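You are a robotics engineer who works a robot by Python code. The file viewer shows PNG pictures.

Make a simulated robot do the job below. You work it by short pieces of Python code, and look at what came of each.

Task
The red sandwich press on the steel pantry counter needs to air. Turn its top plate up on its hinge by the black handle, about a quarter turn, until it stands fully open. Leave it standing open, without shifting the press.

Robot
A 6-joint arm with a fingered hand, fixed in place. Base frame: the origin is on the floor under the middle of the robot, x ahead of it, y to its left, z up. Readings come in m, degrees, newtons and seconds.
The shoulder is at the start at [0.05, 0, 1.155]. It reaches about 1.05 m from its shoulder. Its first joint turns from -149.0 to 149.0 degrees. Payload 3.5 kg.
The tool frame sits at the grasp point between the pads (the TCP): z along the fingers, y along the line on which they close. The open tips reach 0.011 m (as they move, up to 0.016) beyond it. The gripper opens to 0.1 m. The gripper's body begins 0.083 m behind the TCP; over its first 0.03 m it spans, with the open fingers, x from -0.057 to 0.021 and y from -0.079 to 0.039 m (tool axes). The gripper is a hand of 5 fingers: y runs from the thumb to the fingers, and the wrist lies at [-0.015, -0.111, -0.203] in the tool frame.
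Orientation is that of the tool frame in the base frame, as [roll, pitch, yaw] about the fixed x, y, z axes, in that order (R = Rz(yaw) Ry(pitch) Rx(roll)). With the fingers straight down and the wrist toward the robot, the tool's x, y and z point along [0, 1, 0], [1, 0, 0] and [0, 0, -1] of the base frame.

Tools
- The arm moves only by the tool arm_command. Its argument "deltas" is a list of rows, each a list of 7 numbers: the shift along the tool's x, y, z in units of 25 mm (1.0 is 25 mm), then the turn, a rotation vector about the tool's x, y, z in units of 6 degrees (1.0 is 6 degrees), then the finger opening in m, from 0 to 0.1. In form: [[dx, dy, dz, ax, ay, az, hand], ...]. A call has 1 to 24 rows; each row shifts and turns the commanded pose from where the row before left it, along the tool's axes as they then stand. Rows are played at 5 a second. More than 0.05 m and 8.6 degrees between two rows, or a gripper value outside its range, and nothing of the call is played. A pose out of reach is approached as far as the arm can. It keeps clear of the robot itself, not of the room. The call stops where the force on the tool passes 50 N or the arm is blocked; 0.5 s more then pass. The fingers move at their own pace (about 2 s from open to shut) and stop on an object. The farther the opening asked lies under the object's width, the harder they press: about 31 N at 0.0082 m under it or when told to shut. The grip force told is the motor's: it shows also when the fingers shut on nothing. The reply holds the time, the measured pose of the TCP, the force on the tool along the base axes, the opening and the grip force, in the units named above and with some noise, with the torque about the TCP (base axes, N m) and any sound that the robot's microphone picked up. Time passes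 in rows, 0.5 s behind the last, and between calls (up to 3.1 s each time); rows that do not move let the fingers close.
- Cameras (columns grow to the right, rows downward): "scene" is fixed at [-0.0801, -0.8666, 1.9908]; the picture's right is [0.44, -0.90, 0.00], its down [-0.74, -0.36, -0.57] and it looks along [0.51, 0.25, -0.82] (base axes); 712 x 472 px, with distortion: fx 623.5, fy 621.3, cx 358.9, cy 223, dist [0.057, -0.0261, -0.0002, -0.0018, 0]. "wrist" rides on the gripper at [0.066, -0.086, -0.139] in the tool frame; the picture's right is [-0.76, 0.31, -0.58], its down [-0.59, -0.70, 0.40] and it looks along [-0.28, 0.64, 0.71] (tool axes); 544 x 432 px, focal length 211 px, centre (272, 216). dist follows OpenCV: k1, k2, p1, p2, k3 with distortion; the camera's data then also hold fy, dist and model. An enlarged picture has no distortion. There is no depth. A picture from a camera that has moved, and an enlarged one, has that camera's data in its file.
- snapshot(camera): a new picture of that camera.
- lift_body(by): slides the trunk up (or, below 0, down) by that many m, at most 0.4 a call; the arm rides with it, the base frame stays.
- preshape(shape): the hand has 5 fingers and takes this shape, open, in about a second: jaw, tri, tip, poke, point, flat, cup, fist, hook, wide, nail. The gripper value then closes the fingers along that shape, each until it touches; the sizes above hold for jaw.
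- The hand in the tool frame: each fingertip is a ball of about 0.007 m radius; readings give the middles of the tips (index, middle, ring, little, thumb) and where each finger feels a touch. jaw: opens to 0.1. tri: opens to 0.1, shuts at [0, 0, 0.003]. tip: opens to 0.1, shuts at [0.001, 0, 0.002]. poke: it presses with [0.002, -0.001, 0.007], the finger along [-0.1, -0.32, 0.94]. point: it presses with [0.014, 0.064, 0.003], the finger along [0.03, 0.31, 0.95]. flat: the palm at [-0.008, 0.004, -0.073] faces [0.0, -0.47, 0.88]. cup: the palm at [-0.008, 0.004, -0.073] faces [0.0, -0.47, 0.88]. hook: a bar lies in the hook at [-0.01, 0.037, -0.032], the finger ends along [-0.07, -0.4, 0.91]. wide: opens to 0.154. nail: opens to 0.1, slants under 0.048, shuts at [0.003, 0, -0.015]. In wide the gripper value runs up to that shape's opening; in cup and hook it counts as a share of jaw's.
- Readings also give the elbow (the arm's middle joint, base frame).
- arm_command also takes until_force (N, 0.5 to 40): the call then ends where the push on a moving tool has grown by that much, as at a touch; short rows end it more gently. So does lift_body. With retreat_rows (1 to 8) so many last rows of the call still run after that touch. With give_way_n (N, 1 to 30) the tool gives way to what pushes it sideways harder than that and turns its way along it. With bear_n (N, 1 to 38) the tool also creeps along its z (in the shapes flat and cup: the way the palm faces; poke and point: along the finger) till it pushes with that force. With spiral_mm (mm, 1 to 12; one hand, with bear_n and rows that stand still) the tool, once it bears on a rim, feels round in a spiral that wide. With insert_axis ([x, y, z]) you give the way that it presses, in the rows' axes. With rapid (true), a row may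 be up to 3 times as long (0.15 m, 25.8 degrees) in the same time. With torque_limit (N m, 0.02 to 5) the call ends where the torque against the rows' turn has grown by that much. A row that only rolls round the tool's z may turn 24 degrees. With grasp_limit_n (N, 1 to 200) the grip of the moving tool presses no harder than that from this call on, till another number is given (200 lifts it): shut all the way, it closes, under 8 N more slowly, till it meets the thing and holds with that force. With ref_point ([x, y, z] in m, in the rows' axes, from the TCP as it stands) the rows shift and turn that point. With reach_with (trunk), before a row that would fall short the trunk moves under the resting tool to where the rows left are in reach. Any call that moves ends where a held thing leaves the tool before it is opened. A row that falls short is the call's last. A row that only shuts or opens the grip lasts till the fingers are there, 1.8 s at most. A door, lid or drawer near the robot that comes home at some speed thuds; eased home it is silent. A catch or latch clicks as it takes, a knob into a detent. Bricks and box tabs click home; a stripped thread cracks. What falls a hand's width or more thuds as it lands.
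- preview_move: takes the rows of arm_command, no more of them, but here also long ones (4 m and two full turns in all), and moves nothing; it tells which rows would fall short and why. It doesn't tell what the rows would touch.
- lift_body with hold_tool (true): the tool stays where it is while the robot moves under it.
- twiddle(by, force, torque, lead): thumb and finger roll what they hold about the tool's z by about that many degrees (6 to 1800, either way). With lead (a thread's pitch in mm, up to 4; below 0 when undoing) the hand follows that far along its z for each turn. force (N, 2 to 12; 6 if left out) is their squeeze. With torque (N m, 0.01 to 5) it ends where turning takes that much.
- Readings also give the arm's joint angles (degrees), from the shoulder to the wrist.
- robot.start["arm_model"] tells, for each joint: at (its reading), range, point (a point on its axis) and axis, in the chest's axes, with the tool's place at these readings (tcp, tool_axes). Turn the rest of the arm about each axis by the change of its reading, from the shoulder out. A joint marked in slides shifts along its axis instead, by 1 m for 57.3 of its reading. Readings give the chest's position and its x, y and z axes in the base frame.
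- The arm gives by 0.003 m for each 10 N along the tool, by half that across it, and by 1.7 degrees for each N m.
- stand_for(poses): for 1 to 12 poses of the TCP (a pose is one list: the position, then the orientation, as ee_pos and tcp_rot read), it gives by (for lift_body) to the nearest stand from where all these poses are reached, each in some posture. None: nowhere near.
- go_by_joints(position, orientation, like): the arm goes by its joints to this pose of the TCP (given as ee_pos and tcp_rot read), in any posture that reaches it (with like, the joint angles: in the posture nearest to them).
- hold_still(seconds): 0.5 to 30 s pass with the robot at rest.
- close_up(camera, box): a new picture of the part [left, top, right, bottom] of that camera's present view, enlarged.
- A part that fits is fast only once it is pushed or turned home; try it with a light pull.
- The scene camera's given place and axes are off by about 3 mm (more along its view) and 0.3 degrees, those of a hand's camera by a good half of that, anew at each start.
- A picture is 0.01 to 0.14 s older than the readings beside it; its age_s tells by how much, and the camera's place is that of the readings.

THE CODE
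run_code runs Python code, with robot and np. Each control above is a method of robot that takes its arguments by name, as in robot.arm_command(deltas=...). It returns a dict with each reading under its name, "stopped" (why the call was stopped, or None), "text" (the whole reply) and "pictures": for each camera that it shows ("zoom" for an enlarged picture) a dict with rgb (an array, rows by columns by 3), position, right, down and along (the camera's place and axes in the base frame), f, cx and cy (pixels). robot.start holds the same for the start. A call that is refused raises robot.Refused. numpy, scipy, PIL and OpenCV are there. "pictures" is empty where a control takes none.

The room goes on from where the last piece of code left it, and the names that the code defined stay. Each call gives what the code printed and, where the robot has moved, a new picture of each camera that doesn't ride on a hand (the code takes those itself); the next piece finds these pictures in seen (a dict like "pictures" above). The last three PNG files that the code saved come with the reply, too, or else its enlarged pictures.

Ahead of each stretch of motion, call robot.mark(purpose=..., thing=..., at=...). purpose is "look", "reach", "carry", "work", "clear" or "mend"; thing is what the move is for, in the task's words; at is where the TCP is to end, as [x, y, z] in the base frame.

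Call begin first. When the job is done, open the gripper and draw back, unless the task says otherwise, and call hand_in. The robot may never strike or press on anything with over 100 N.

Request:
begin()

```text
The code runs in /workdir/runs/start0.
time: 0.0
ee_pos: [0.5976, -0.1443, 1.2395]
tcp_rot: [180.0, 0.0, 90.0]
wrist_force: [0.7, 0.0, 0.1]
ft_torque: [0.0, 0.02, 0.04]
finger_gap: 0.0999
gripper_force: 0.1
shape: jaw
fingertips: [[0.0063, 0.0553, 0.0008], [-0.0111, 0.0569, 0.0045], [-0.0288, 0.0573, -0.0005], [-0.0432, 0.0529, -0.0214], [0.0001, -0.0572, 0.0029]]
joint angles: [20.1, 121.7, 0.0, 3.9, 11.9, -86.5, -17.0]
elbow: [0.4088, -0.1331, 1.3875]
trunk travel left (down, up): [-0.65, 0.06]
chest position: [-0.0005, 0.0, 1.1539]
chest axes: [[1.0, 0.0, 0.0009], [0.0, 1.0, -0.0003], [-0.0009, 0.0003, 1.0]]
at 0 s; pictures: scene
```

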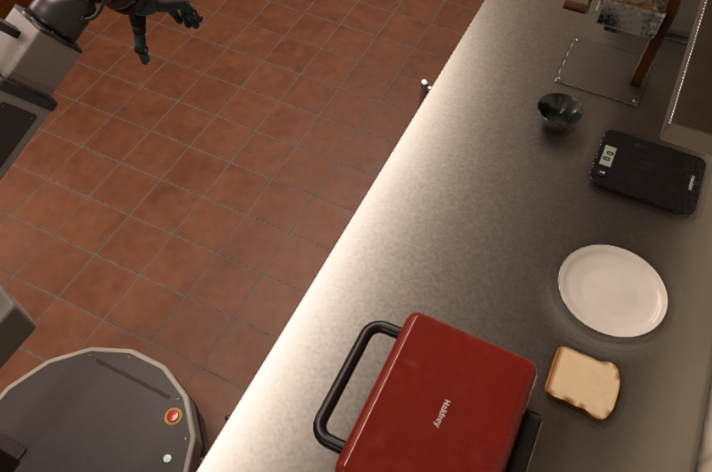

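```python
import json
from PIL import Image
s=robot.start
print({k:(v if k not in('pictures','text') else '...') for k,v in s.items()})
for c,p in s['pictures'].items(): print(c,{k:v for k,v in p.items() if k!='rgb'})
w=robot.snapshot(camera='wrist'); 
print(w['text'])
p=w['pictures']['wrist']; print({k:v for k,v in p.items() if k!='rgb'})
Image.fromarray(p['rgb']).resize((1088,864),Image.LANCZOS).save('w0.png')
z=robot.close_up(camera='scene',box=[290,280,580,472]); pz=z['pictures']['zoom']; print({k:v for k,v in pz.items() if k!='rgb'},pz['rgb'].shape)
Image.fromarray(pz['rgb']).save('z0.png')
```

```text
{'stopped': None, 'text': '...', 'time': 0.0, 'ee_pos': [0.5976, -0.1443, 1.2395], 'tcp_rot': [180.0, 0.0, 90.0], 'wrist_force': [0.7, 0.0, 0.1], 'ft_torque': [0.0, 0.02, 0.04], 'finger_gap': 0.0999, 'gripper_force': 0.1, 'shape': 'jaw', 'fingertips': [[0.0063, 0.0553, 0.0008], [-0.0111, 0.0569, 0.0045], [-0.0288, 0.0573, -0.0005], [-0.0432, 0.0529, -0.0214], [0.0001, -0.0572, 0.0029]], 'joint angles': [20.1, 121.7, 0.0, 3.9, 11.9, -86.5, -17.0], 'elbow': [0.4088, -0.1331, 1.3875], 'trunk travel left (down, up)': [-0.65, 0.06], 'chest position': [-0.0005, 0.0, 1.1539], 'chest axes': [[1.0, 0.0, 0.0009], [0.0, 1.0, -0.0003], [-0.0009, 0.0003, 1.0]], 'pictures': '...', 'arm_model': {'at': [20.08, 121.73, 0.0, 3.86, 11.94, -86.52, -17.01], 'range': [[-147.0, 147.0], [38.0, 138.0], [0.0, 0.0], [0.0, 19.0], [-164.0, 164.0], [-115.0, 115.0], [-172.0, 172.0]], 'point': [[0.0509, -0.0003, -0.1297], [0.051, -0.0003, 0.0003], [0.3387, -0.1055, 0.1893], [0.4085, -0.1311, 0.2352], [0.4085, -0.1311, 0.2352], [0.4884, -0.1603, 0.2877], [0.5275, -0.1603, 0.2358]], 'axis': [[-0.0009, 0.0003, -1.0], [-0.3434, -0.9392, 0.0], [0.0, 0.0, 0.0], [0.7992, -0.2922, 0.5252], [0.7992, -0.2922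, 0.5252], [-0.2339, -0.9562, -0.1761], [0.6011, 0.0002, -0.7992]], 'slides': [False, False, False, True, False, False, False], 'tcp': [0.5994, -0.1452, 0.0847], 'tool_axes': [[0.0001, 1.0, 0.0003], [1.0, -0.0001, -0.0009], [-0.0009, 0.0003, -1.0]]}}
scene {'position': array([-0.0801, -0.8666,  1.9908]), 'right': array([ 0.4411, -0.8974,  0.    ]), 'down': array([-0.7392, -0.3634, -0.567 ]), 'along': array([ 0.5089,  0.2501, -0.8237]), 'f': 623.5, 'cx': 358.9, 'cy': 223.0, 'fy': 621.3, 'dist': array([ 0.057 , -0.0261, -0.0002, -0.0018,  0.    ]), 'model': 'radial', 'age_s': 0.048}
wrist {'position': array([ 0.5127, -0.078 ,  1.3794]), 'right': array([ 0.3057, -0.7565,  0.5782]), 'down': array([-0.7038, -0.5885, -0.3979]), 'along': array([ 0.6413, -0.2854, -0.7122]), 'f': 211.3, 'cx': 272.0, 'cy': 216.0, 'age_s': 0.021}
taken
{'position': array([ 0.5127, -0.078 ,  1.3794]), 'right': array([ 0.3057, -0.7565,  0.5782]), 'down': array([-0.7038, -0.5885, -0.3979]), 'along': array([ 0.6413, -0.2854, -0.7122]), 'f': 211.3, 'cx': 272.0, 'cy': 216.0, 'age_s': 0.021}
{'position': array([-0.0801, -0.8666,  1.9908]), 'right': array([ 0.4411, -0.8974,  0.    ]), 'down': array([-0.7392, -0.3634, -0.567 ]), 'along': array([ 0.5089,  0.2501, -0.8237]), 'f': 1537.1, 'cx': 169.5, 'cy': -138.3, 'age_s': 0.048} (475, 712, 3)
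at 0 s; pictures: w0.png, z0.png
```

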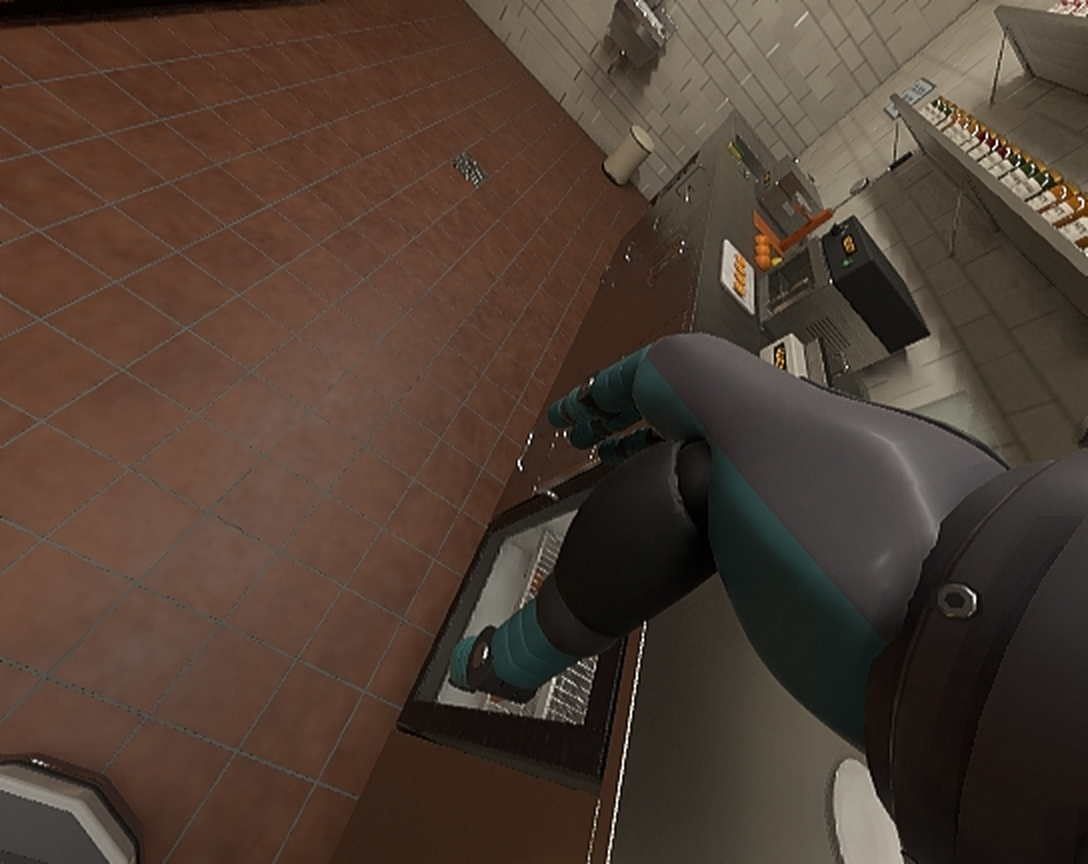

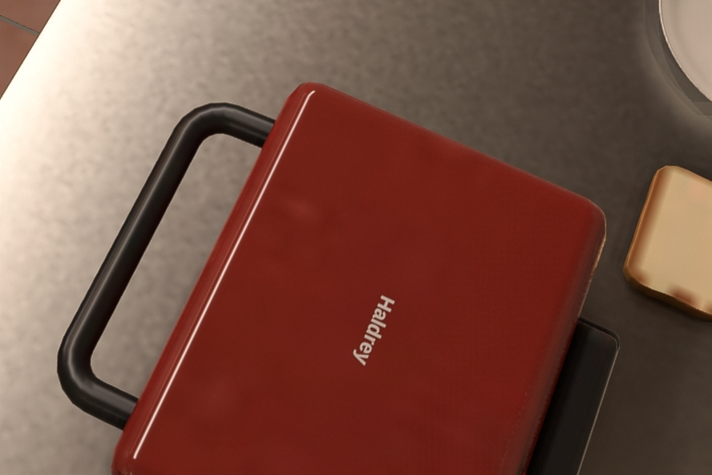

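```python
import cv2
from scipy.spatial.transform import Rotation as Rot
S0=s['pictures']['scene']
def ray(p,u,v):
    if 'dist' in p and p['dist'] is not None:
        K=np.array([[p['f'],0,p['cx']],[0,p.get('fy',p['f']),p['cy']],[0,0,1]])
        x,y=cv2.undistortPoints(np.array([[[u,v]]],float),K,np.array(p['dist'],float))[0,0]
    else:
        x=(u-p['cx'])/p['f'];y=(v-p['cy'])/p['f']
    d=x*np.array(p['right'])+y*np.array(p['down'])+np.array(p['along'])
    return np.array(p['position']),d/np.linalg.norm(d)
def atz(p,u,v,z):
    o,d=ray(p,u,v);return o+d*(z-o[2])/d[2]
def proj(p,X):
    X=np.atleast_2d(X)-np.array(p['position'])
    c=np.stack([X@np.array(p['right']),X@np.array(p['down']),X@np.array(p['along'])],1)
    if 'dist' in p and p['dist'] is not None:
        K=np.array([[p['f'],0,p['cx']],[0,p.get('fy',p['f']),p['cy']],[0,0,1]])
        return cv2.projectPoints(c,np.zeros(3),np.zeros(3),K,np.array(p['dist'],float))[0][:,0]
    return np.stack([p['f']*c[:,0]/c[:,2]+p['cx'],p['f']*c[:,1]/c[:,2]+p['cy']],1)
np.set_printoptions(precision=4,suppress=True,linewidth=150)
for z in (0.85,0.9,0.95):
    print(z,'edge',atz(S0,484,0,z),atz(S0,350,222,z),atz(S0,197,471,z),'plate',atz(S0,612,290,z))
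for z in (0.95,1.0,1.05):
    print(z,'handle',atz(pz,200,122,z),atz(pz,75,370,z),'lid',atz(pz,305,85,z),atz(pz,600,205,z),atz(pz,118,460,z))
W0=p
Image.fromarray(S0['rgb']).resize((1424,944),Image.LANCZOS).save('s0.png')
z=robot.close_up(camera='scene',box=[480,340,600,472]); pz2=z['pictures']['zoom'];Image.fromarray(pz2['rgb']).save('z1.png')
z=robot.close_up(camera='scene',box=[300,300,440,472]); pz3=z['pictures']['zoom'];Image.fromarray(pz3['rgb']).save('z2.png')
```

```text
0.85 edge [ 1.4975 -0.4986  0.85  ] [ 0.6184 -0.5013  0.85  ] [ 0.0335 -0.4999  0.85  ] plate [ 0.7037 -1.0609  0.85  ]
0.9 edge [ 1.4283 -0.5147  0.9   ] [ 0.5878 -0.5173  0.9   ] [ 0.0286 -0.516   0.9   ] plate [ 0.6693 -1.0524  0.9   ]
0.95 edge [ 1.3592 -0.5309  0.95  ] [ 0.5572 -0.5333  0.95  ] [ 0.0236 -0.5321  0.95  ] plate [ 0.635  -1.0438  0.95  ]
0.95 handle [ 0.364  -0.6734  0.95  ] [ 0.1642 -0.6761  0.95  ] lid [ 0.4258 -0.7308  0.95  ] [ 0.4317 -0.9568  0.95  ] [ 0.1256 -0.7284  0.95  ]
1.0 handle [ 0.3427 -0.6826  1.    ] [ 0.1524 -0.6852  1.    ] lid [ 0.4015 -0.7373  1.    ] [ 0.4071 -0.9525  1.    ] [ 0.1157 -0.735   1.    ]
1.05 handle [ 0.3214 -0.6919  1.05  ] [ 0.1407 -0.6944  1.05  ] lid [ 0.3772 -0.7439  1.05  ] [ 0.3826 -0.9482  1.05  ] [ 0.1058 -0.7416  1.05  ]
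at 0 s; pictures: s0.png, z1.png, z2.png
```

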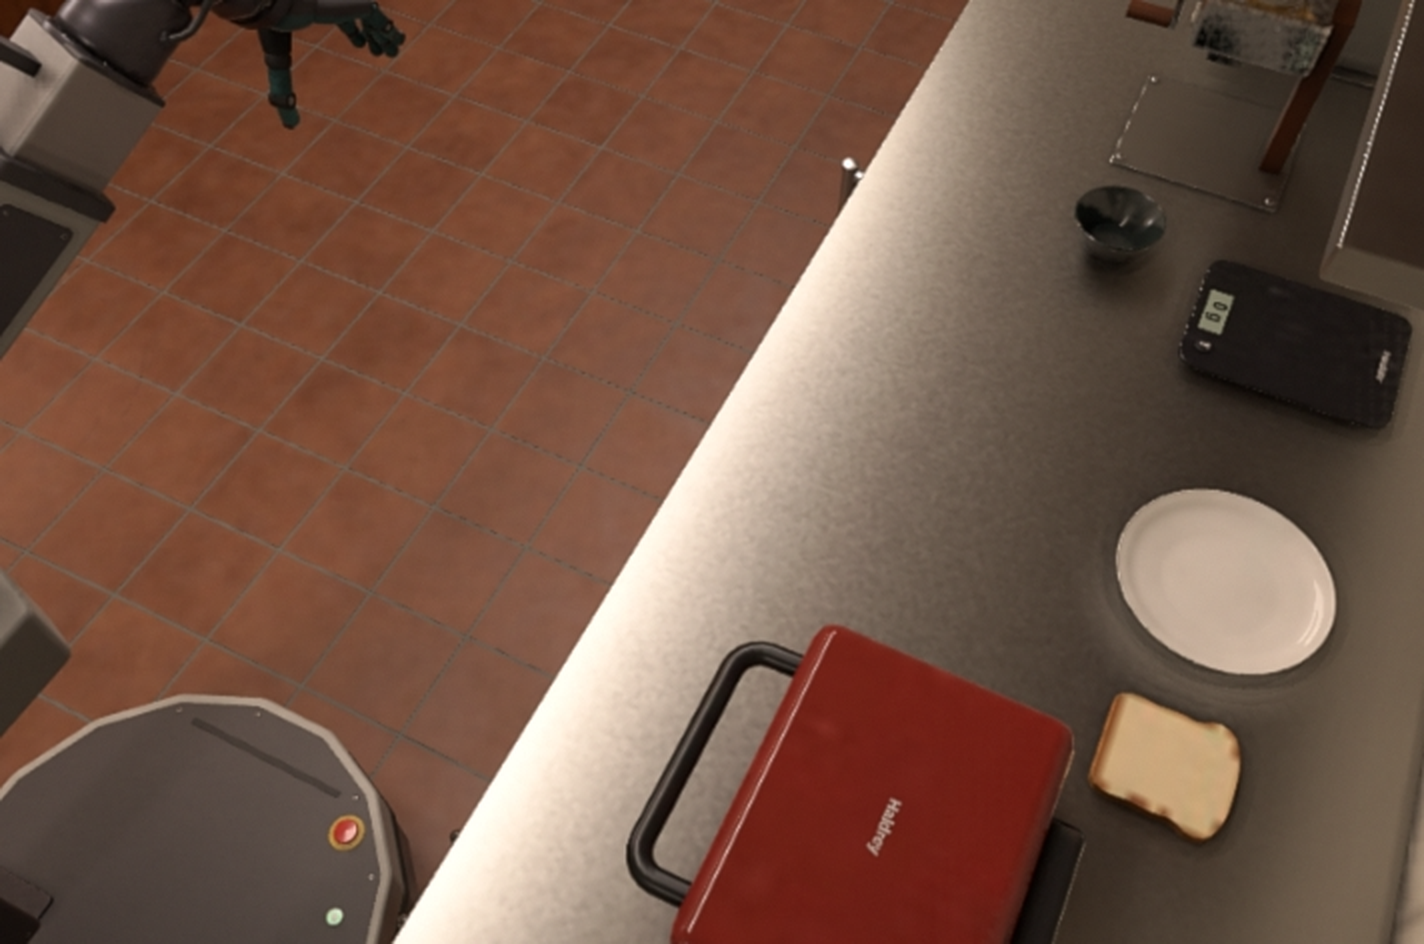

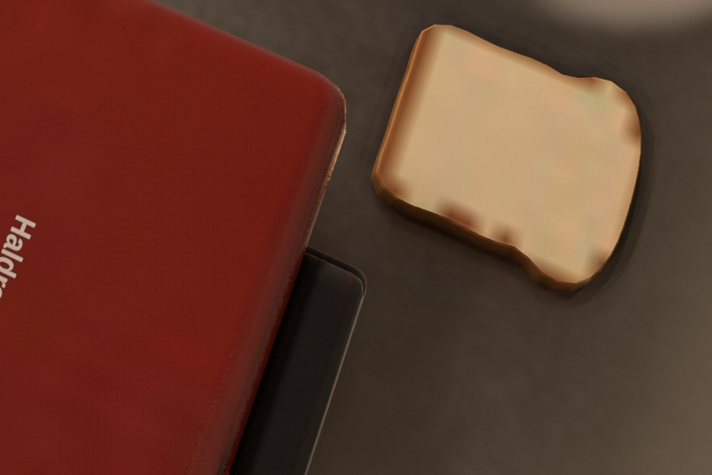

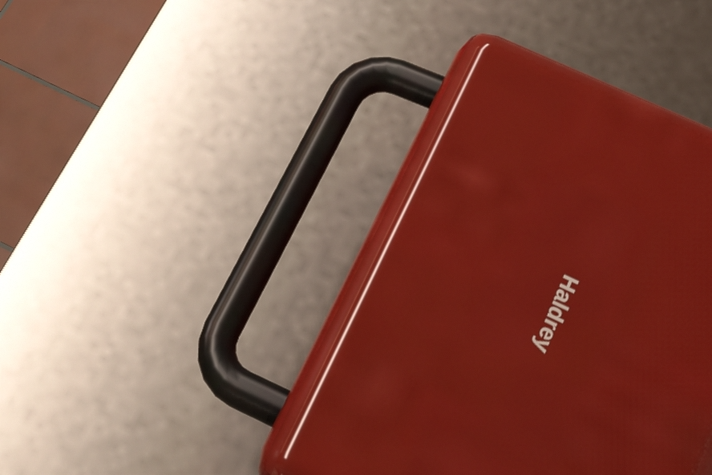

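```python
z=robot.close_up(camera='wrist',box=[260,290,480,432]); pw=z['pictures']['zoom'];Image.fromarray(pw['rgb']).save('z1.png');print({k:v for k,v in pw.items() if k!='rgb'})
for zz in (0.8,0.85,0.9,0.95):
    print(zz,atz(W0,644/2,627/2,zz),atz(W0,607/2,862/2,zz),atz(W0,697/2,325/2,zz), 'scene',atz(S0,350,222,zz))
# plate outline projection
ang=np.linspace(0,2*np.pi,60)
```

```text
{'position': array([ 0.5127, -0.078 ,  1.3794]), 'right': array([ 0.3057, -0.7565,  0.5782]), 'down': array([-0.7038, -0.5885, -0.3979]), 'along': array([ 0.6413, -0.2854, -0.7122]), 'f': 522.5, 'cx': 29.7, 'cy': -102.1, 'age_s': 0.021}
0.8 [ 0.8096 -0.6398  0.8   ] [ 0.4963 -0.6384  0.8   ] [ 1.853  -0.6692  0.8   ] scene [ 0.649  -0.4853  0.8   ]
0.85 [ 0.784  -0.5913  0.85  ] [ 0.4977 -0.59    0.85  ] [ 1.7373 -0.6181  0.85  ] scene [ 0.6184 -0.5013  0.85  ]
0.9 [ 0.7583 -0.5429  0.9   ] [ 0.4991 -0.5416  0.9   ] [ 1.6216 -0.5671  0.9   ] scene [ 0.5878 -0.5173  0.9   ]
0.95 [ 0.7327 -0.4944  0.95  ] [ 0.5005 -0.4933  0.95  ] [ 1.506  -0.5161  0.95  ] scene [ 0.5572 -0.5333  0.95  ]
at 0 s; pictures: z1.png
```

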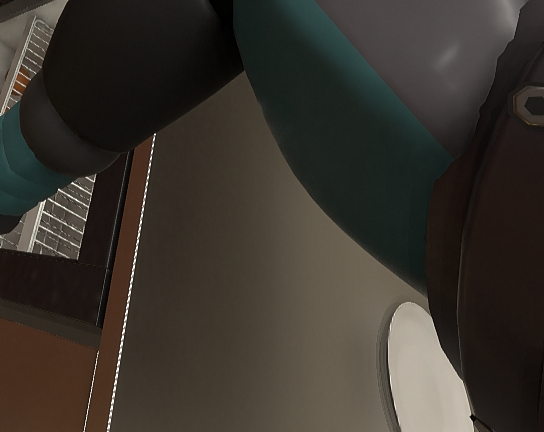

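```python
from scipy.spatial.transform import Slerp
def Rp(p,yaw=0):  # tool x along base x, z pointing -y and down by p
    p=np.radians(p); z=np.array([0,-np.cos(p),-np.sin(p)]); x=np.array([1.,0,0]); y=np.cross(z,x)
    return Rot.from_euler('z',yaw,degrees=True)*Rot.from_matrix(np.stack([x,y,z],1))
def eul(R): return R.as_euler('xyz',degrees=True)
def pose_of(r): return np.array(r['ee_pos']),Rot.from_euler('xyz',r['tcp_rot'],degrees=True)
WR=np.array([-0.015,-0.111,-0.203])
def reach(P,R,sz=1.154):
    w=P+R.apply(WR); d=w-np.array([0.05,0,sz]); return np.linalg.norm(d),w
def rows_for(cur,poses):
    P,R=cur; rows=[]
    for (Q,S,g) in poses:
        d=R.inv().apply(Q-P)/0.025; a=np.degrees((R.inv()*S).as_rotvec())/6
        rows.append([*map(float,d),*map(float,a),float(g)]); P,R=Q,S
    return rows
P0,R0=pose_of(s)
cam_t=R0.inv().apply(W0['position']-P0); cr=R0.inv().apply(W0['right']);cd=R0.inv().apply(W0['down']);ca=R0.inv().apply(W0['along'])
def wcam(P,R): return dict(position=P+R.apply(cam_t),right=R.apply(cr),down=R.apply(cd),along=R.apply(ca),f=211.3,cx=272,cy=216)
def drawbox(im,c,k=1):
    xs=(0.115,0.402);ys=(-0.737,-0.955);zs=(0.92,1.02)
    E=[]
    for a in xs:
        for b in ys:E.append([(a,b,zs[0]),(a,b,zs[1])])
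        for b in zs:E.append([(a,ys[0],b),(a,ys[1],b)])
    for a in ys:
        for b in zs:E.append([(xs[0],a,b),(xs[1],a,b)])
    E+= [[(0.152,-0.685,1),(0.343,-0.683,1)],[(0.152,-0.685,1),(0.152,-0.737,1)],[(0.343,-0.683,1),(0.343,-0.737,1)]]
    for e in E:
        q=proj(c,np.array(e))*k; cv2.line(im,tuple(map(int,q[0])),tuple(map(int,q[1])),(255,255,0),1)
ims=[]
for P,R in [(np.array([0.52,-0.45,1.19]),Rp(62,25)),(np.array([0.45,-0.54,1.15]),Rp(55,15)),(np.array([0.38,-0.60,1.11]),Rp(52,8)),(np.array([0.27,-0.655,1.05]),Rp(50,0))]:
    im=W0['rgb'].copy(); drawbox(im,wcam(P,R)); ims.append(im); print(reach(P,R),reach(P,R,1.214)[0])
Image.fromarray(np.vstack([np.hstack(ims[:2]),np.hstack(ims[2:])])).save('sim.png')
for p_ in (30,40,45,50,60):
    print(p_,[round(reach(np.array(P),Rp(p_),sz)[0],3) for P in ([0.247,-0.685,1.0],[0.247,-0.97,1.28],[0.247,-1.02,1.275]) for sz in (1.154,1.214)])
print(robot.stand_for(poses=[[0.247,-0.685,1.0,*eul(Rp(45))],[0.247,-0.99,1.28,*eul(Rp(40))]]))
```

```text
(np.float64(0.49604191620941185), array([ 0.4247, -0.2811,  1.3171])) 0.4796689905455321
(np.float64(0.4877463693130622), array([ 0.3818, -0.3436,  1.2526])) 0.47923064917781516
(np.float64(0.4870911594666377), array([ 0.3356, -0.3917,  1.2016])) 0.48491490647744734
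(np.float64(0.485349552640481), array([ 0.255 , -0.4395,  1.1342])) 0.49147255933059114
30 [np.float64(0.511), np.float64(0.531), np.float64(0.772), np.float64(0.764), np.float64(0.819), np.float64(0.812)]
40 [np.float64(0.505), np.float64(0.521), np.float64(0.784), np.float64(0.773), np.float64(0.831), np.float64(0.821)]
45 [np.float64(0.505), np.float64(0.519), np.float64(0.793), np.float64(0.781), np.float64(0.839), np.float64(0.828)]
50 [np.float64(0.508), np.float64(0.52), np.float64(0.804), np.float64(0.791), np.float64(0.85), np.float64(0.837)]
60 [np.float64(0.521), np.float64(0.529), np.float64(0.831), np.float64(0.815), np.float64(0.876), np.float64(0.862)]
{'stopped': None, 'text': 'by: None', 'by': None, 'pictures': {}}
at 0 s; pictures: scene, sim.png
```

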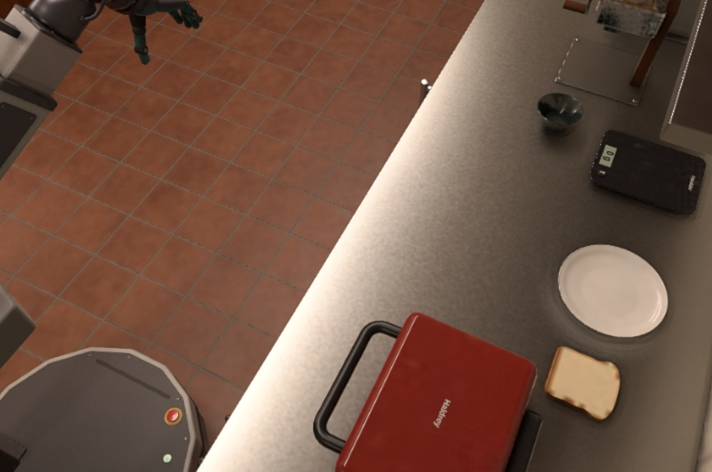

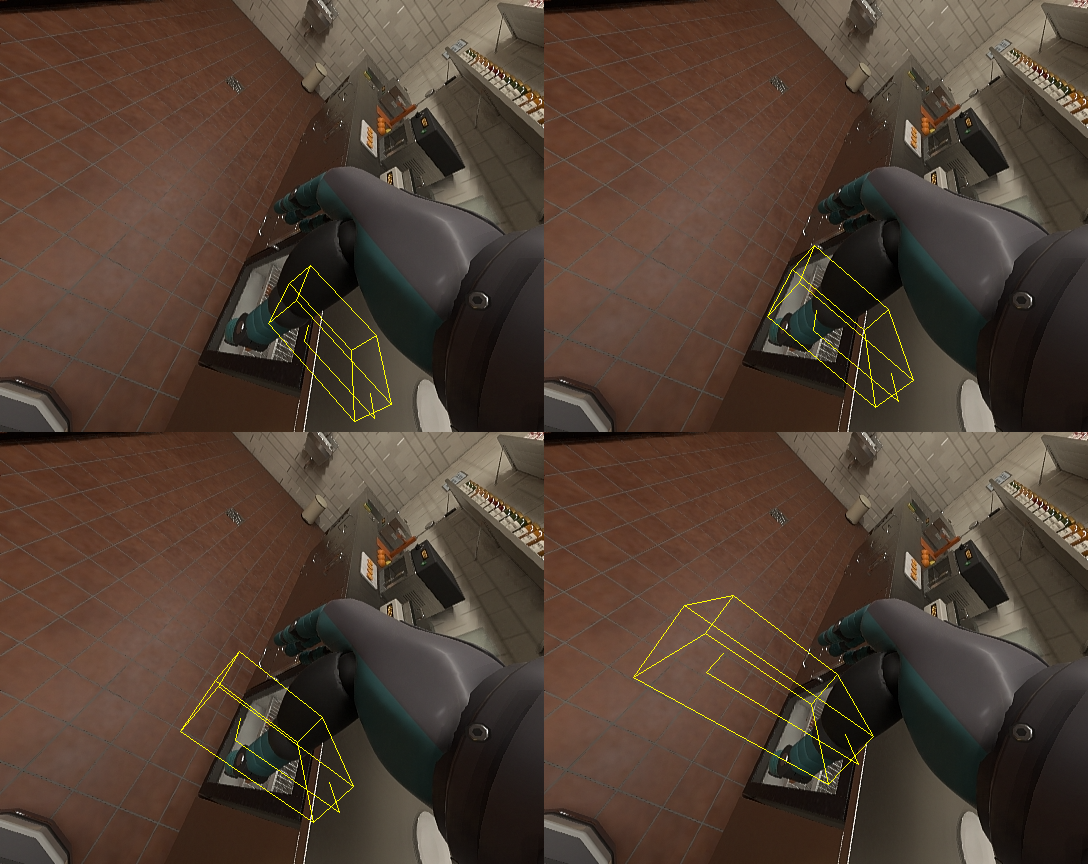

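```python
for P,p_ in [([0.247,-0.685,1.0],45),([0.247,-0.685,1.0],30),([0.247,-0.685,1.0],55),([0.27,-0.655,1.05],50),([0.247,-0.95,1.28],40),([0.247,-0.97,1.28],40),([0.247,-0.99,1.28],40),([0.247,-0.99,1.28],30),([0.247,-1.01,1.28],30),([0.247,-1.01,1.28],20),([0.22,-1.01,1.28],20)]:
    print(P,p_,round(reach(np.array(P),Rp(p_))[0],3),round(reach(np.array(P),Rp(p_),1.214)[0],3),robot.stand_for(poses=[[*P,*eul(Rp(p_))]])['text'])
path=[(np.array([0.52,-0.45,1.19]),Rp(62,25),.08),(np.array([0.38,-0.60,1.11]),Rp(52,8),.07),(np.array([0.27,-0.655,1.05]),Rp(50,0),.06),(np.array([0.247,-0.685,1.0]),Rp(45,0),.06),(np.array([0.247,-0.77,1.2]),Rp(45,0),.06),(np.array([0.247,-0.95,1.28]),Rp(35,0),.06),(np.array([0.247,-0.98,1.28]),Rp(30,0),.06),(np.array([0.247,-1.0,1.28]),Rp(30,0),.06),(np.array([0.247,-1.02,1.28]),Rp(25,0),.06),(np.array([0.247,-1.04,1.27]),Rp(20,0),.06)]
print(robot.preview_move(deltas=rows_for((P0,R0),path))['text'])
```

```text
[0.247, -0.685, 1.0] 45 0.505 0.519 by: 0.0
[0.247, -0.685, 1.0] 30 0.511 0.531 by: 0.0
[0.247, -0.685, 1.0] 55 0.514 0.523 by: 0.0
[0.27, -0.655, 1.05] 50 0.485 0.491 by: 0.0
[0.247, -0.95, 1.28] 40 0.765 0.754 by: 0.0
[0.247, -0.97, 1.28] 40 0.784 0.773 by: None
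[0.247, -0.99, 1.28] 40 0.803 0.792 by: None
[0.247, -0.99, 1.28] 30 0.791 0.783 by: None
[0.247, -1.01, 1.28] 30 0.81 0.803 by: None
[0.247, -1.01, 1.28] 20 0.807 0.803 by: None
[0.22, -1.01, 1.28] 20 0.802 0.797 by: None
would fall short: row 2, 10 (row 2: joint 3 at its end (1 is at the shoulder); short by 0.134 m and 12.0 degrees; no clear posture reaches the last pose from here; with reach_with the robot looks for a place from which the rows are in reach)
fingertips at the last pose, as now bent (base frame): [[0.254, -1.059, 1.322], [0.237, -1.064, 1.323], [0.22, -1.06, 1.324], [0.205, -1.039, 1.327], [0.248, -1.023, 1.215]]
at 0 s; pictures: scene
```

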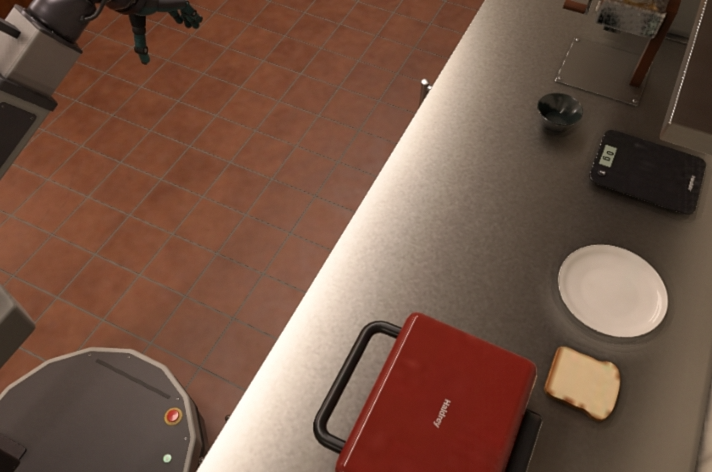

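```python
def bez(C,t):
    C=[np.array(c,float) for c in C]
    while len(C)>1: C=[(1-t)*a+t*b for a,b in zip(C[:-1],C[1:])]
    return C[0]
PA=np.array([0.385,-0.635,1.115]);RA=Rp(54,8)
sl=Slerp([0,1],Rot.concatenate([R0,RA]))
N=18
def ease(N,a=0.25):
    t=(np.arange(N)+.5)/N; v=np.minimum(1,np.minimum(t,1-t)/a+0.15); c=np.cumsum(v); return c/c[-1]
path=[(bez([P0,[0.61,-0.36,1.22],[0.54,-0.57,1.17],PA],t),sl(min(t,1)),0.1-0.04*t) for t in ease(N)]
print([round(reach(P,R)[0],3) for P,R,g in path])
rows=rows_for((P0,R0),path); A=np.array(rows)
print(np.linalg.norm(A[:,:3],axis=1).max()*.025,np.linalg.norm(A[:,3:6],axis=1).max()*6)
print(robot.preview_move(deltas=rows)['text'])
```

```text
[np.float64(0.547), np.float64(0.546), np.float64(0.546), np.float64(0.545), np.float64(0.544), np.float64(0.544), np.float64(0.543), np.float64(0.542), np.float64(0.542), np.float64(0.541), np.float64(0.54), np.float64(0.538), np.float64(0.536), np.float64(0.533), np.float64(0.53), np.float64(0.527), np.float64(0.524), np.float64(0.523)]
0.042953890090636694 5.98136834014419
every row is in reach
fingertips at the last pose, as now bent (base frame): [[0.398, -0.679, 1.148], [0.382, -0.685, 1.145], [0.365, -0.685, 1.149], [0.348, -0.672, 1.163], [0.38, -0.591, 1.079]]
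at 0 s; pictures: scene
```

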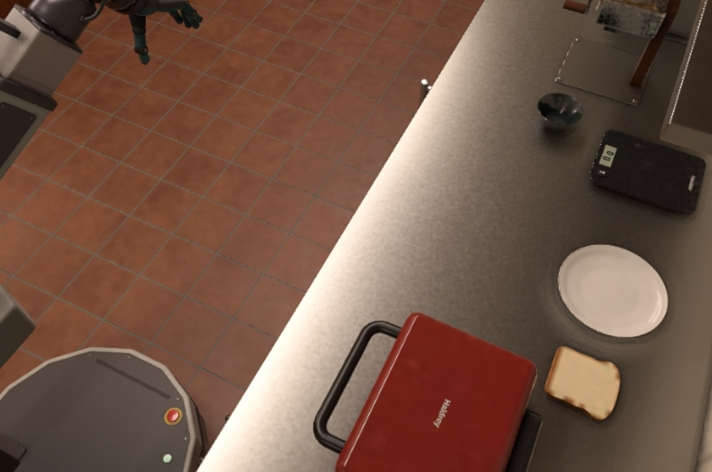

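```python
robot.mark(purpose='reach',thing='black handle of the sandwich press',at=PA.tolist())
r=robot.arm_command(deltas=rows); print(r['text']); cmd=(PA,RA)
def wsnap(name):
    p=robot.snapshot(camera='wrist')['pictures']['wrist']
    Image.fromarray(p['rgb']).resize((1088,864),Image.LANCZOS).save(name); return p
W1=wsnap('w1.png')
z=robot.close_up(camera='wrist',box=[140,200,400,432]); Z1=z['pictures']['zoom'];Image.fromarray(Z1['rgb']).resize((Z1['rgb'].shape[1]*2,Z1['rgb'].shape[0]*2),Image.LANCZOS).save('z1.png');print({k:v for k,v in Z1.items() if k!='rgb'},Z1['rgb'].shape)
```

```text
time: 4.7
ee_pos: [0.3853, -0.6356, 1.1152]
tcp_rot: [144.0, 0.2, 8.2]
wrist_force: [-0.4, 0.2, -0.5]
ft_torque: [-0.01, -0.03, 0.02]
finger_gap: 0.0627
gripper_force: 0.0
shape: jaw
fingertips: [[0.0064, 0.0371, 0.0037], [-0.0106, 0.0371, 0.0038], [-0.0274, 0.0376, 0.0012], [-0.0435, 0.039, -0.0138], [-0.0001, -0.0389, 0.0027]]
joint angles: [55.8, 96.6, 0.0, 2.5, -47.1, -34.9, 49.3]
elbow: [0.2884, -0.3464, 1.2051]
joints allow a turn about the tool's z of: [140.0, -20.0]
trunk travel left (down, up): [-0.65, 0.06]
chest position: [-0.0018, -0.0001, 1.1555]
chest axes: [[1.0, 0.0, 0.0012], [0.0, 1.0, 0.0004], [-0.0012, -0.0004, 1.0]]
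{'position': array([ 0.429 , -0.4764,  1.1786]), 'right': array([-0.76  , -0.0183,  0.6496]), 'down': array([-0.6331,  0.2468, -0.7337]), 'along': array([-0.1469, -0.9689, -0.1993]), 'f': 393.4, 'cx': 275.7, 'cy': 29.8, 'age_s': 0.03} (432, 544, 3)
at 5 s; pictures: scene, w1.png, z1.png
```

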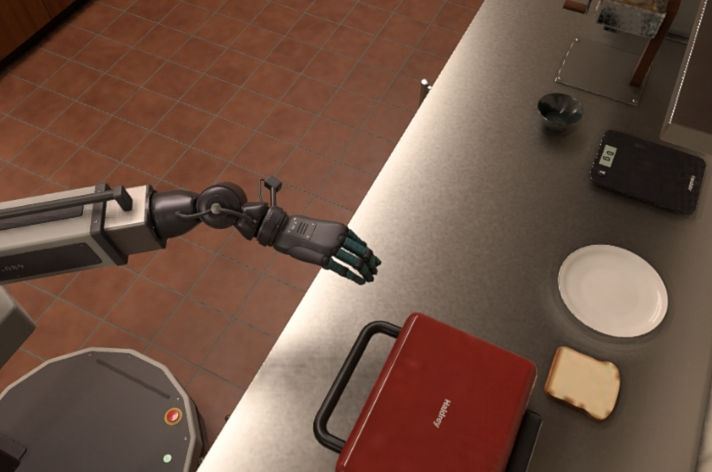

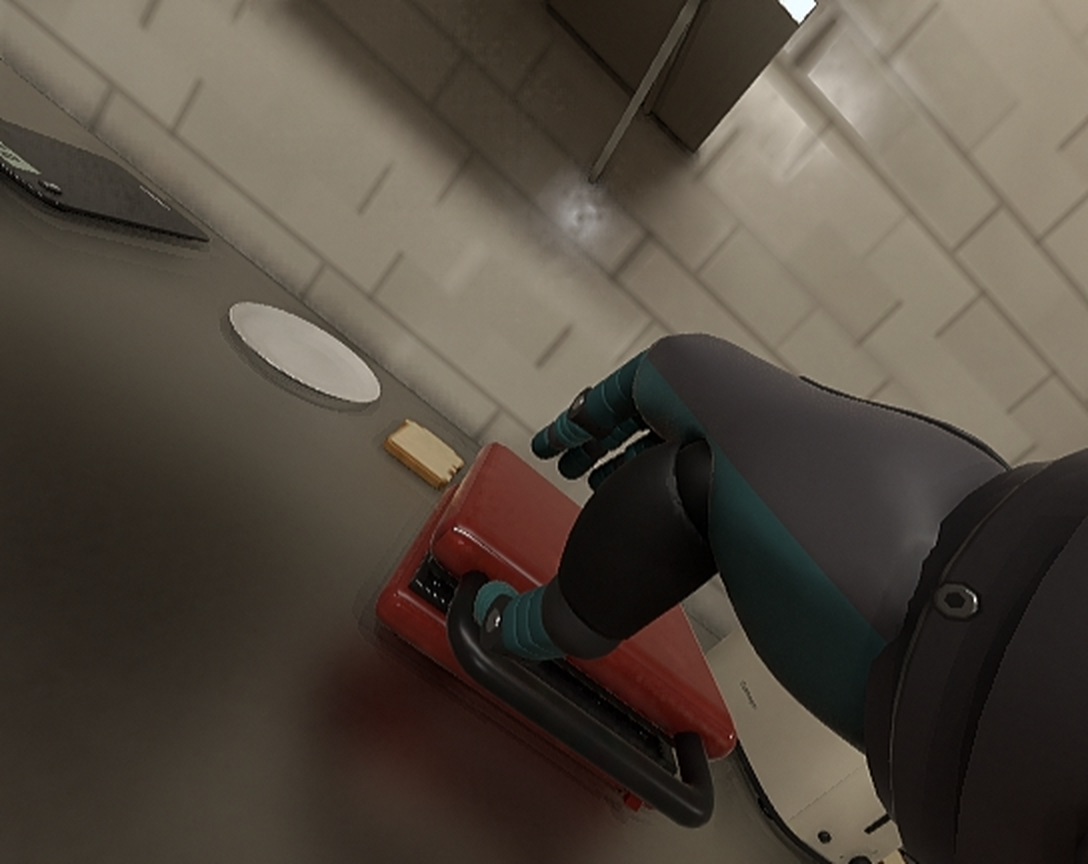

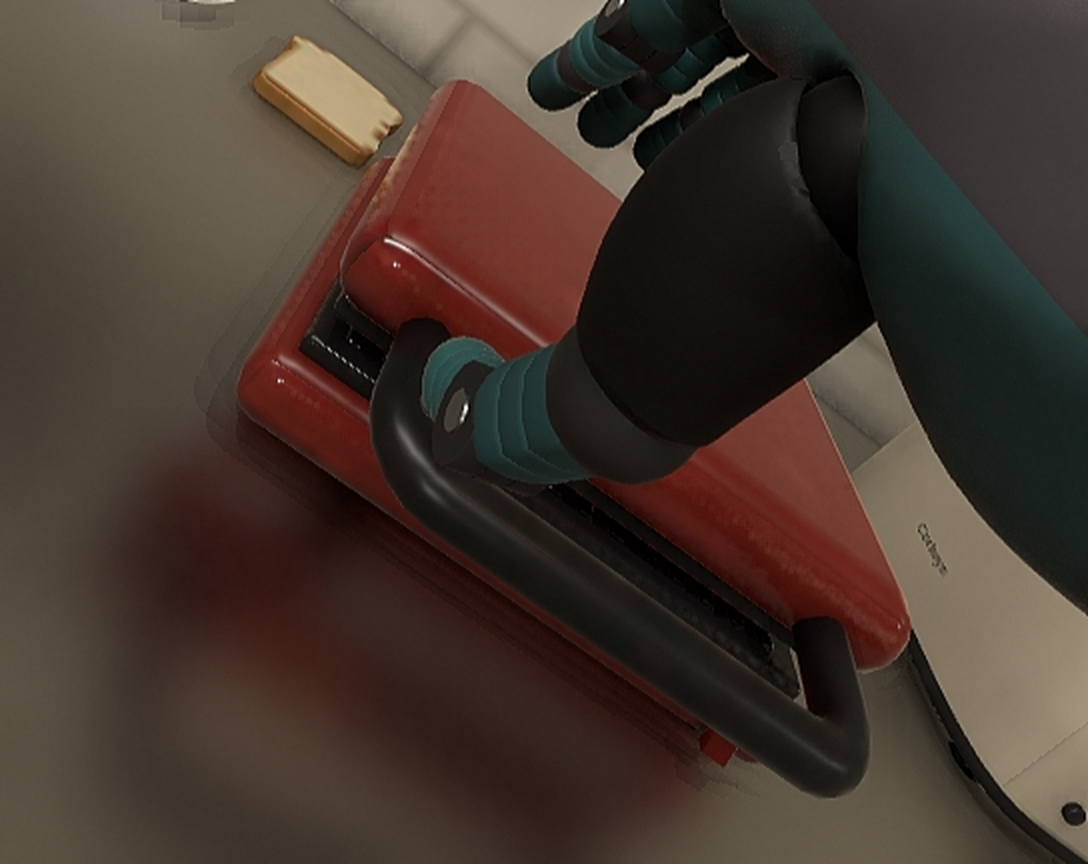

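```python
def zoom(cam,box,name,k=2):
    Z=robot.close_up(camera=cam,box=box)['pictures']['zoom']
    Image.fromarray(Z['rgb']).resize((int(Z['rgb'].shape[1]*k),int(Z['rgb'].shape[0]*k)),Image.LANCZOS).save(name); return Z
Za=zoom('wrist',[280,340,390,428],'za.png')
Zb=zoom('wrist',[175,205,315,340],'zb.png')
def tri(a,b):
    A=np.zeros((3,3));B=np.zeros(3)
    for o,d in (a,b):
        M=np.eye(3)-np.outer(d,d);A+=M;B+=M@o
    X=np.linalg.solve(A,B); return X,np.linalg.norm(np.cross(X-a[0],a[1]))
def plane(p,a,b):
    o,d1=ray(p,*a);_,d2=ray(p,*b);n=np.cross(d1,d2);n/=np.linalg.norm(n);return n,n@o
# bar edges: scene zoom pz, wrist zoom Z1
def mid(p,e1,e2):
    n1,c1=plane(p,*e1);n2,c2=plane(p,*e2)
    n=n1+n2;n/=np.linalg.norm(n);return n,n@p['position'],np.arccos(n1@n2)
n1,c1,a1=mid(pz,((173,133),(63,339)),((197,147),(92,345)))
n2,c2,a2=mid(Z1,((500/2,490/2),(790/2,705/2)),((450/2,545/2),(790/2,778/2)))
for x in (0.17,0.25,0.33):
    yz=np.linalg.solve([n1[1:],n2[1:]],[c1-n1[0]*x,c2-n2[0]*x]);X=np.array([x,*yz])
    print(X,a1*np.linalg.norm((X-pz['position'])[1:]),a2*np.linalg.norm((X-Z1['position'])[1:]))
print('lid rear corner',tri(ray(pz,600,205),ray(Z1,458/2,82/2)))
print('lid front corner',tri(ray(pz,313,92),ray(Z1,388/2,241/2)))
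print('lid front corner2',tri(ray(pz,136,458),ray(Z1,897/2,622/2)))
print('bread',tri(ray(pz2,432,28),ray(Z1,268/2,72/2)))
```

```text
[ 0.17   -0.6798  1.008 ] 0.01770180610372743 0.02313329759478952
[ 0.25   -0.6802  1.008 ] 0.017700635110194807 0.023164526853593864
[ 0.33   -0.6807  1.0079] 0.017699467660922504 0.023195781090415327
lid rear corner (array([ 0.3919, -0.9498,  1.0318]), np.float64(0.00031795966636692684))
lid front corner (array([ 0.3873, -0.7484,  1.0271]), np.float64(0.001388740021625495))
lid front corner2 (array([ 0.1147, -0.7474,  1.0307]), np.float64(0.00107464748743541))
bread (array([ 0.4894, -0.9922,  0.9376]), np.float64(0.0028697175976829747))
at 5 s; pictures: za.png, zb.png
```

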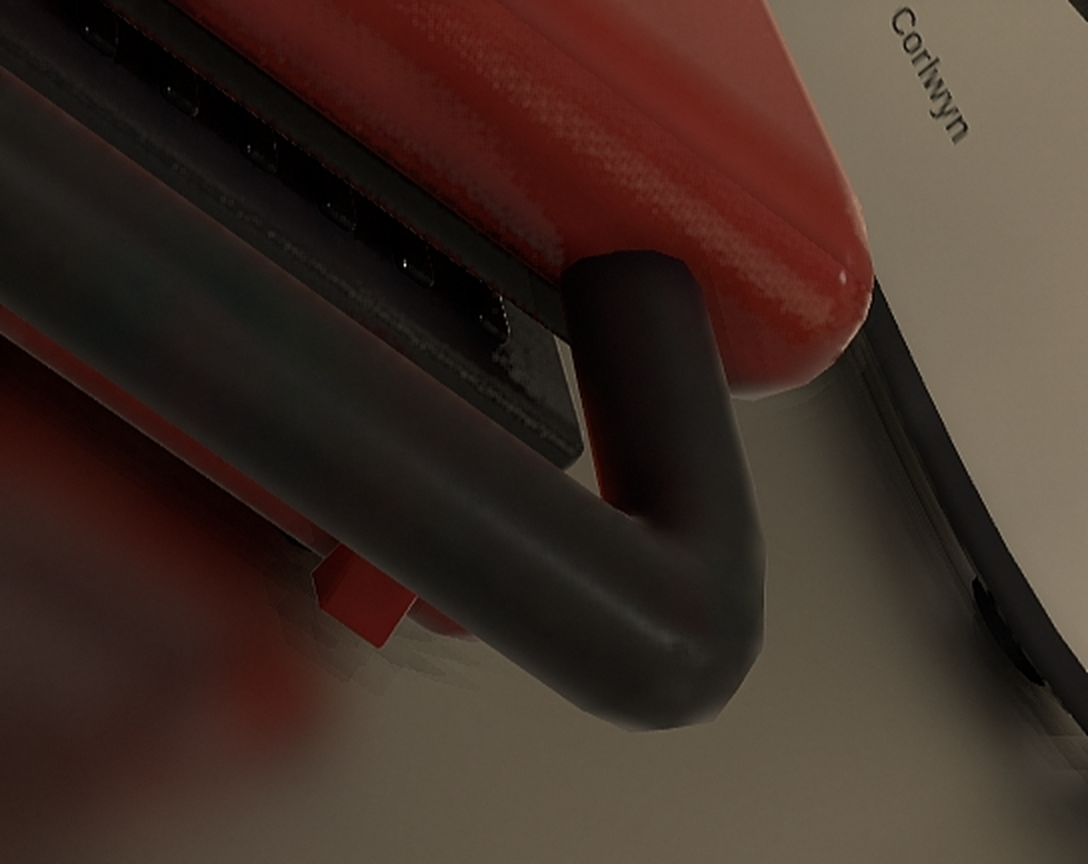

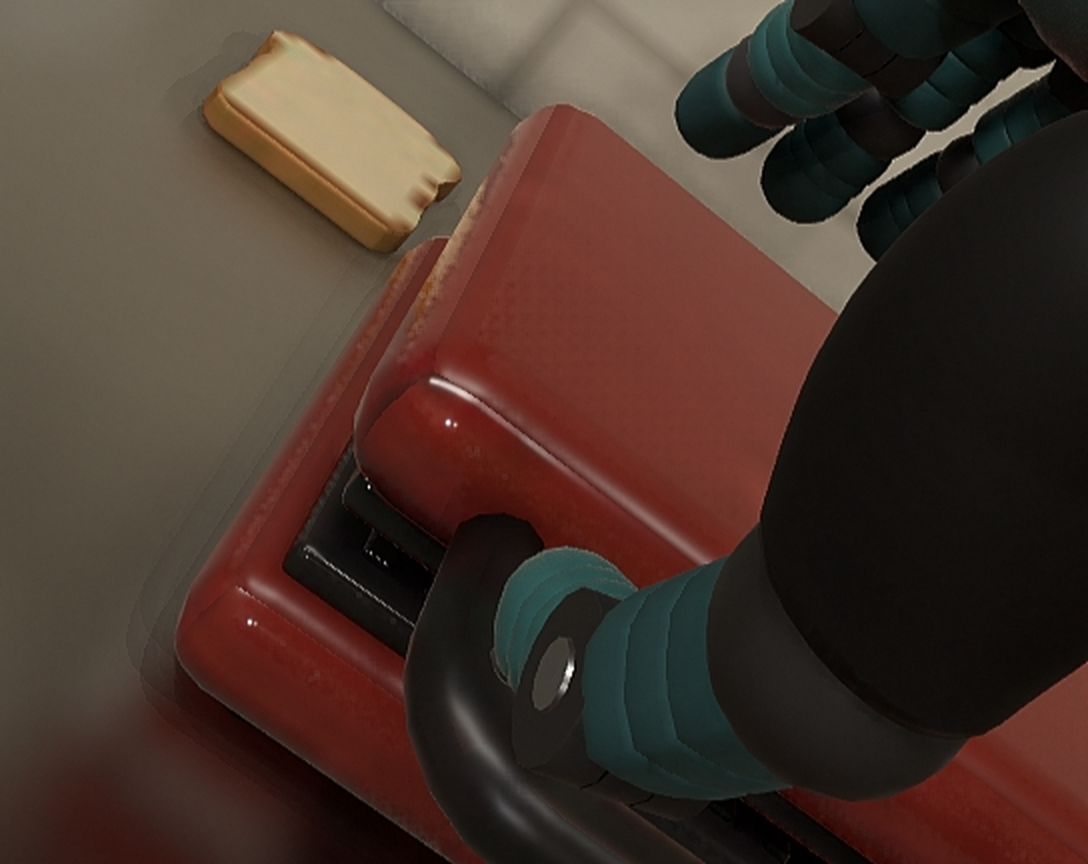

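```python
from scipy.ndimage import map_coordinates,gaussian_filter
Zs=zoom('scene',[300,310,420,460],'zs.png',1.5)
def profile(p,X,dirv,ts):
    q=proj(p,X+np.outer(ts,dirv)); im=p['rgb'].astype(float)
    return np.stack([map_coordinates(im[...,c],[q[:,1],q[:,0]],order=1) for c in range(3)],1)
ts=np.linspace(-.02,.02,161)
for nm,p_ in (('scene',Zs),('wrist',Z1)):
    for x in (0.18,0.21,0.25,0.29,0.31):
        X=np.array([x,-0.680,1.008]); d=X-p_['position']; n=np.cross([1,0,0],d); n/=np.linalg.norm(n)
        pr=profile(p_,X,n,ts); f=pr.sum(1) if nm=='scene' else pr[:,0]-pr[:,1]
        g=np.gradient(gaussian_filter(f,1.5))
        print(nm,x,n,ts[np.argmin(g[:70])],ts[90+np.argmax(g[90:])])
def overlay(p,name,k=2):
    im=cv2.resize(p['rgb'],None,fx=k,fy=k,interpolation=cv2.INTER_CUBIC)
    X=np.array([[x,-0.680,1.008] for x in np.arange(0.15,0.351,0.02)]); d=X[0]-p['position']; n=np.cross([1,0,0],d); n/=np.linalg.norm(n)
    for o in (-.01,0,.01):
        for q in (proj(p,X+o*n)+.5)*k-.5: cv2.circle(im,(int(q[0]),int(q[1])),2,(255,255,0),-1)
    Image.fromarray(im).save(name)
overlay(Zs,'zs.png',1.6);overlay(Z1,'z1.png')
```

```text
scene 0.18 [-0.      0.9824  0.1865] -0.011 0.009999999999999998
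scene 0.21 [-0.      0.9824  0.1865] -0.011 0.009999999999999998
scene 0.25 [-0.      0.9824  0.1865] -0.010750000000000001 0.009999999999999998
scene 0.29 [-0.      0.9824  0.1865] -0.010750000000000001 0.009999999999999998
scene 0.31 [-0.      0.9824  0.1865] -0.011 0.009999999999999998
wrist 0.18 [ 0.      0.6423 -0.7665] -0.010750000000000001 0.009999999999999998
wrist 0.21 [ 0.      0.6423 -0.7665] -0.00925 0.010249999999999999
wrist 0.25 [ 0.      0.6423 -0.7665] -0.0095 0.009999999999999998
wrist 0.29 [ 0.      0.6423 -0.7665] -0.01 0.009999999999999998
wrist 0.31 [ 0.      0.6423 -0.7665] -0.002999999999999999 0.009750000000000002
at 5 s; pictures: zs.png, z1.png
```

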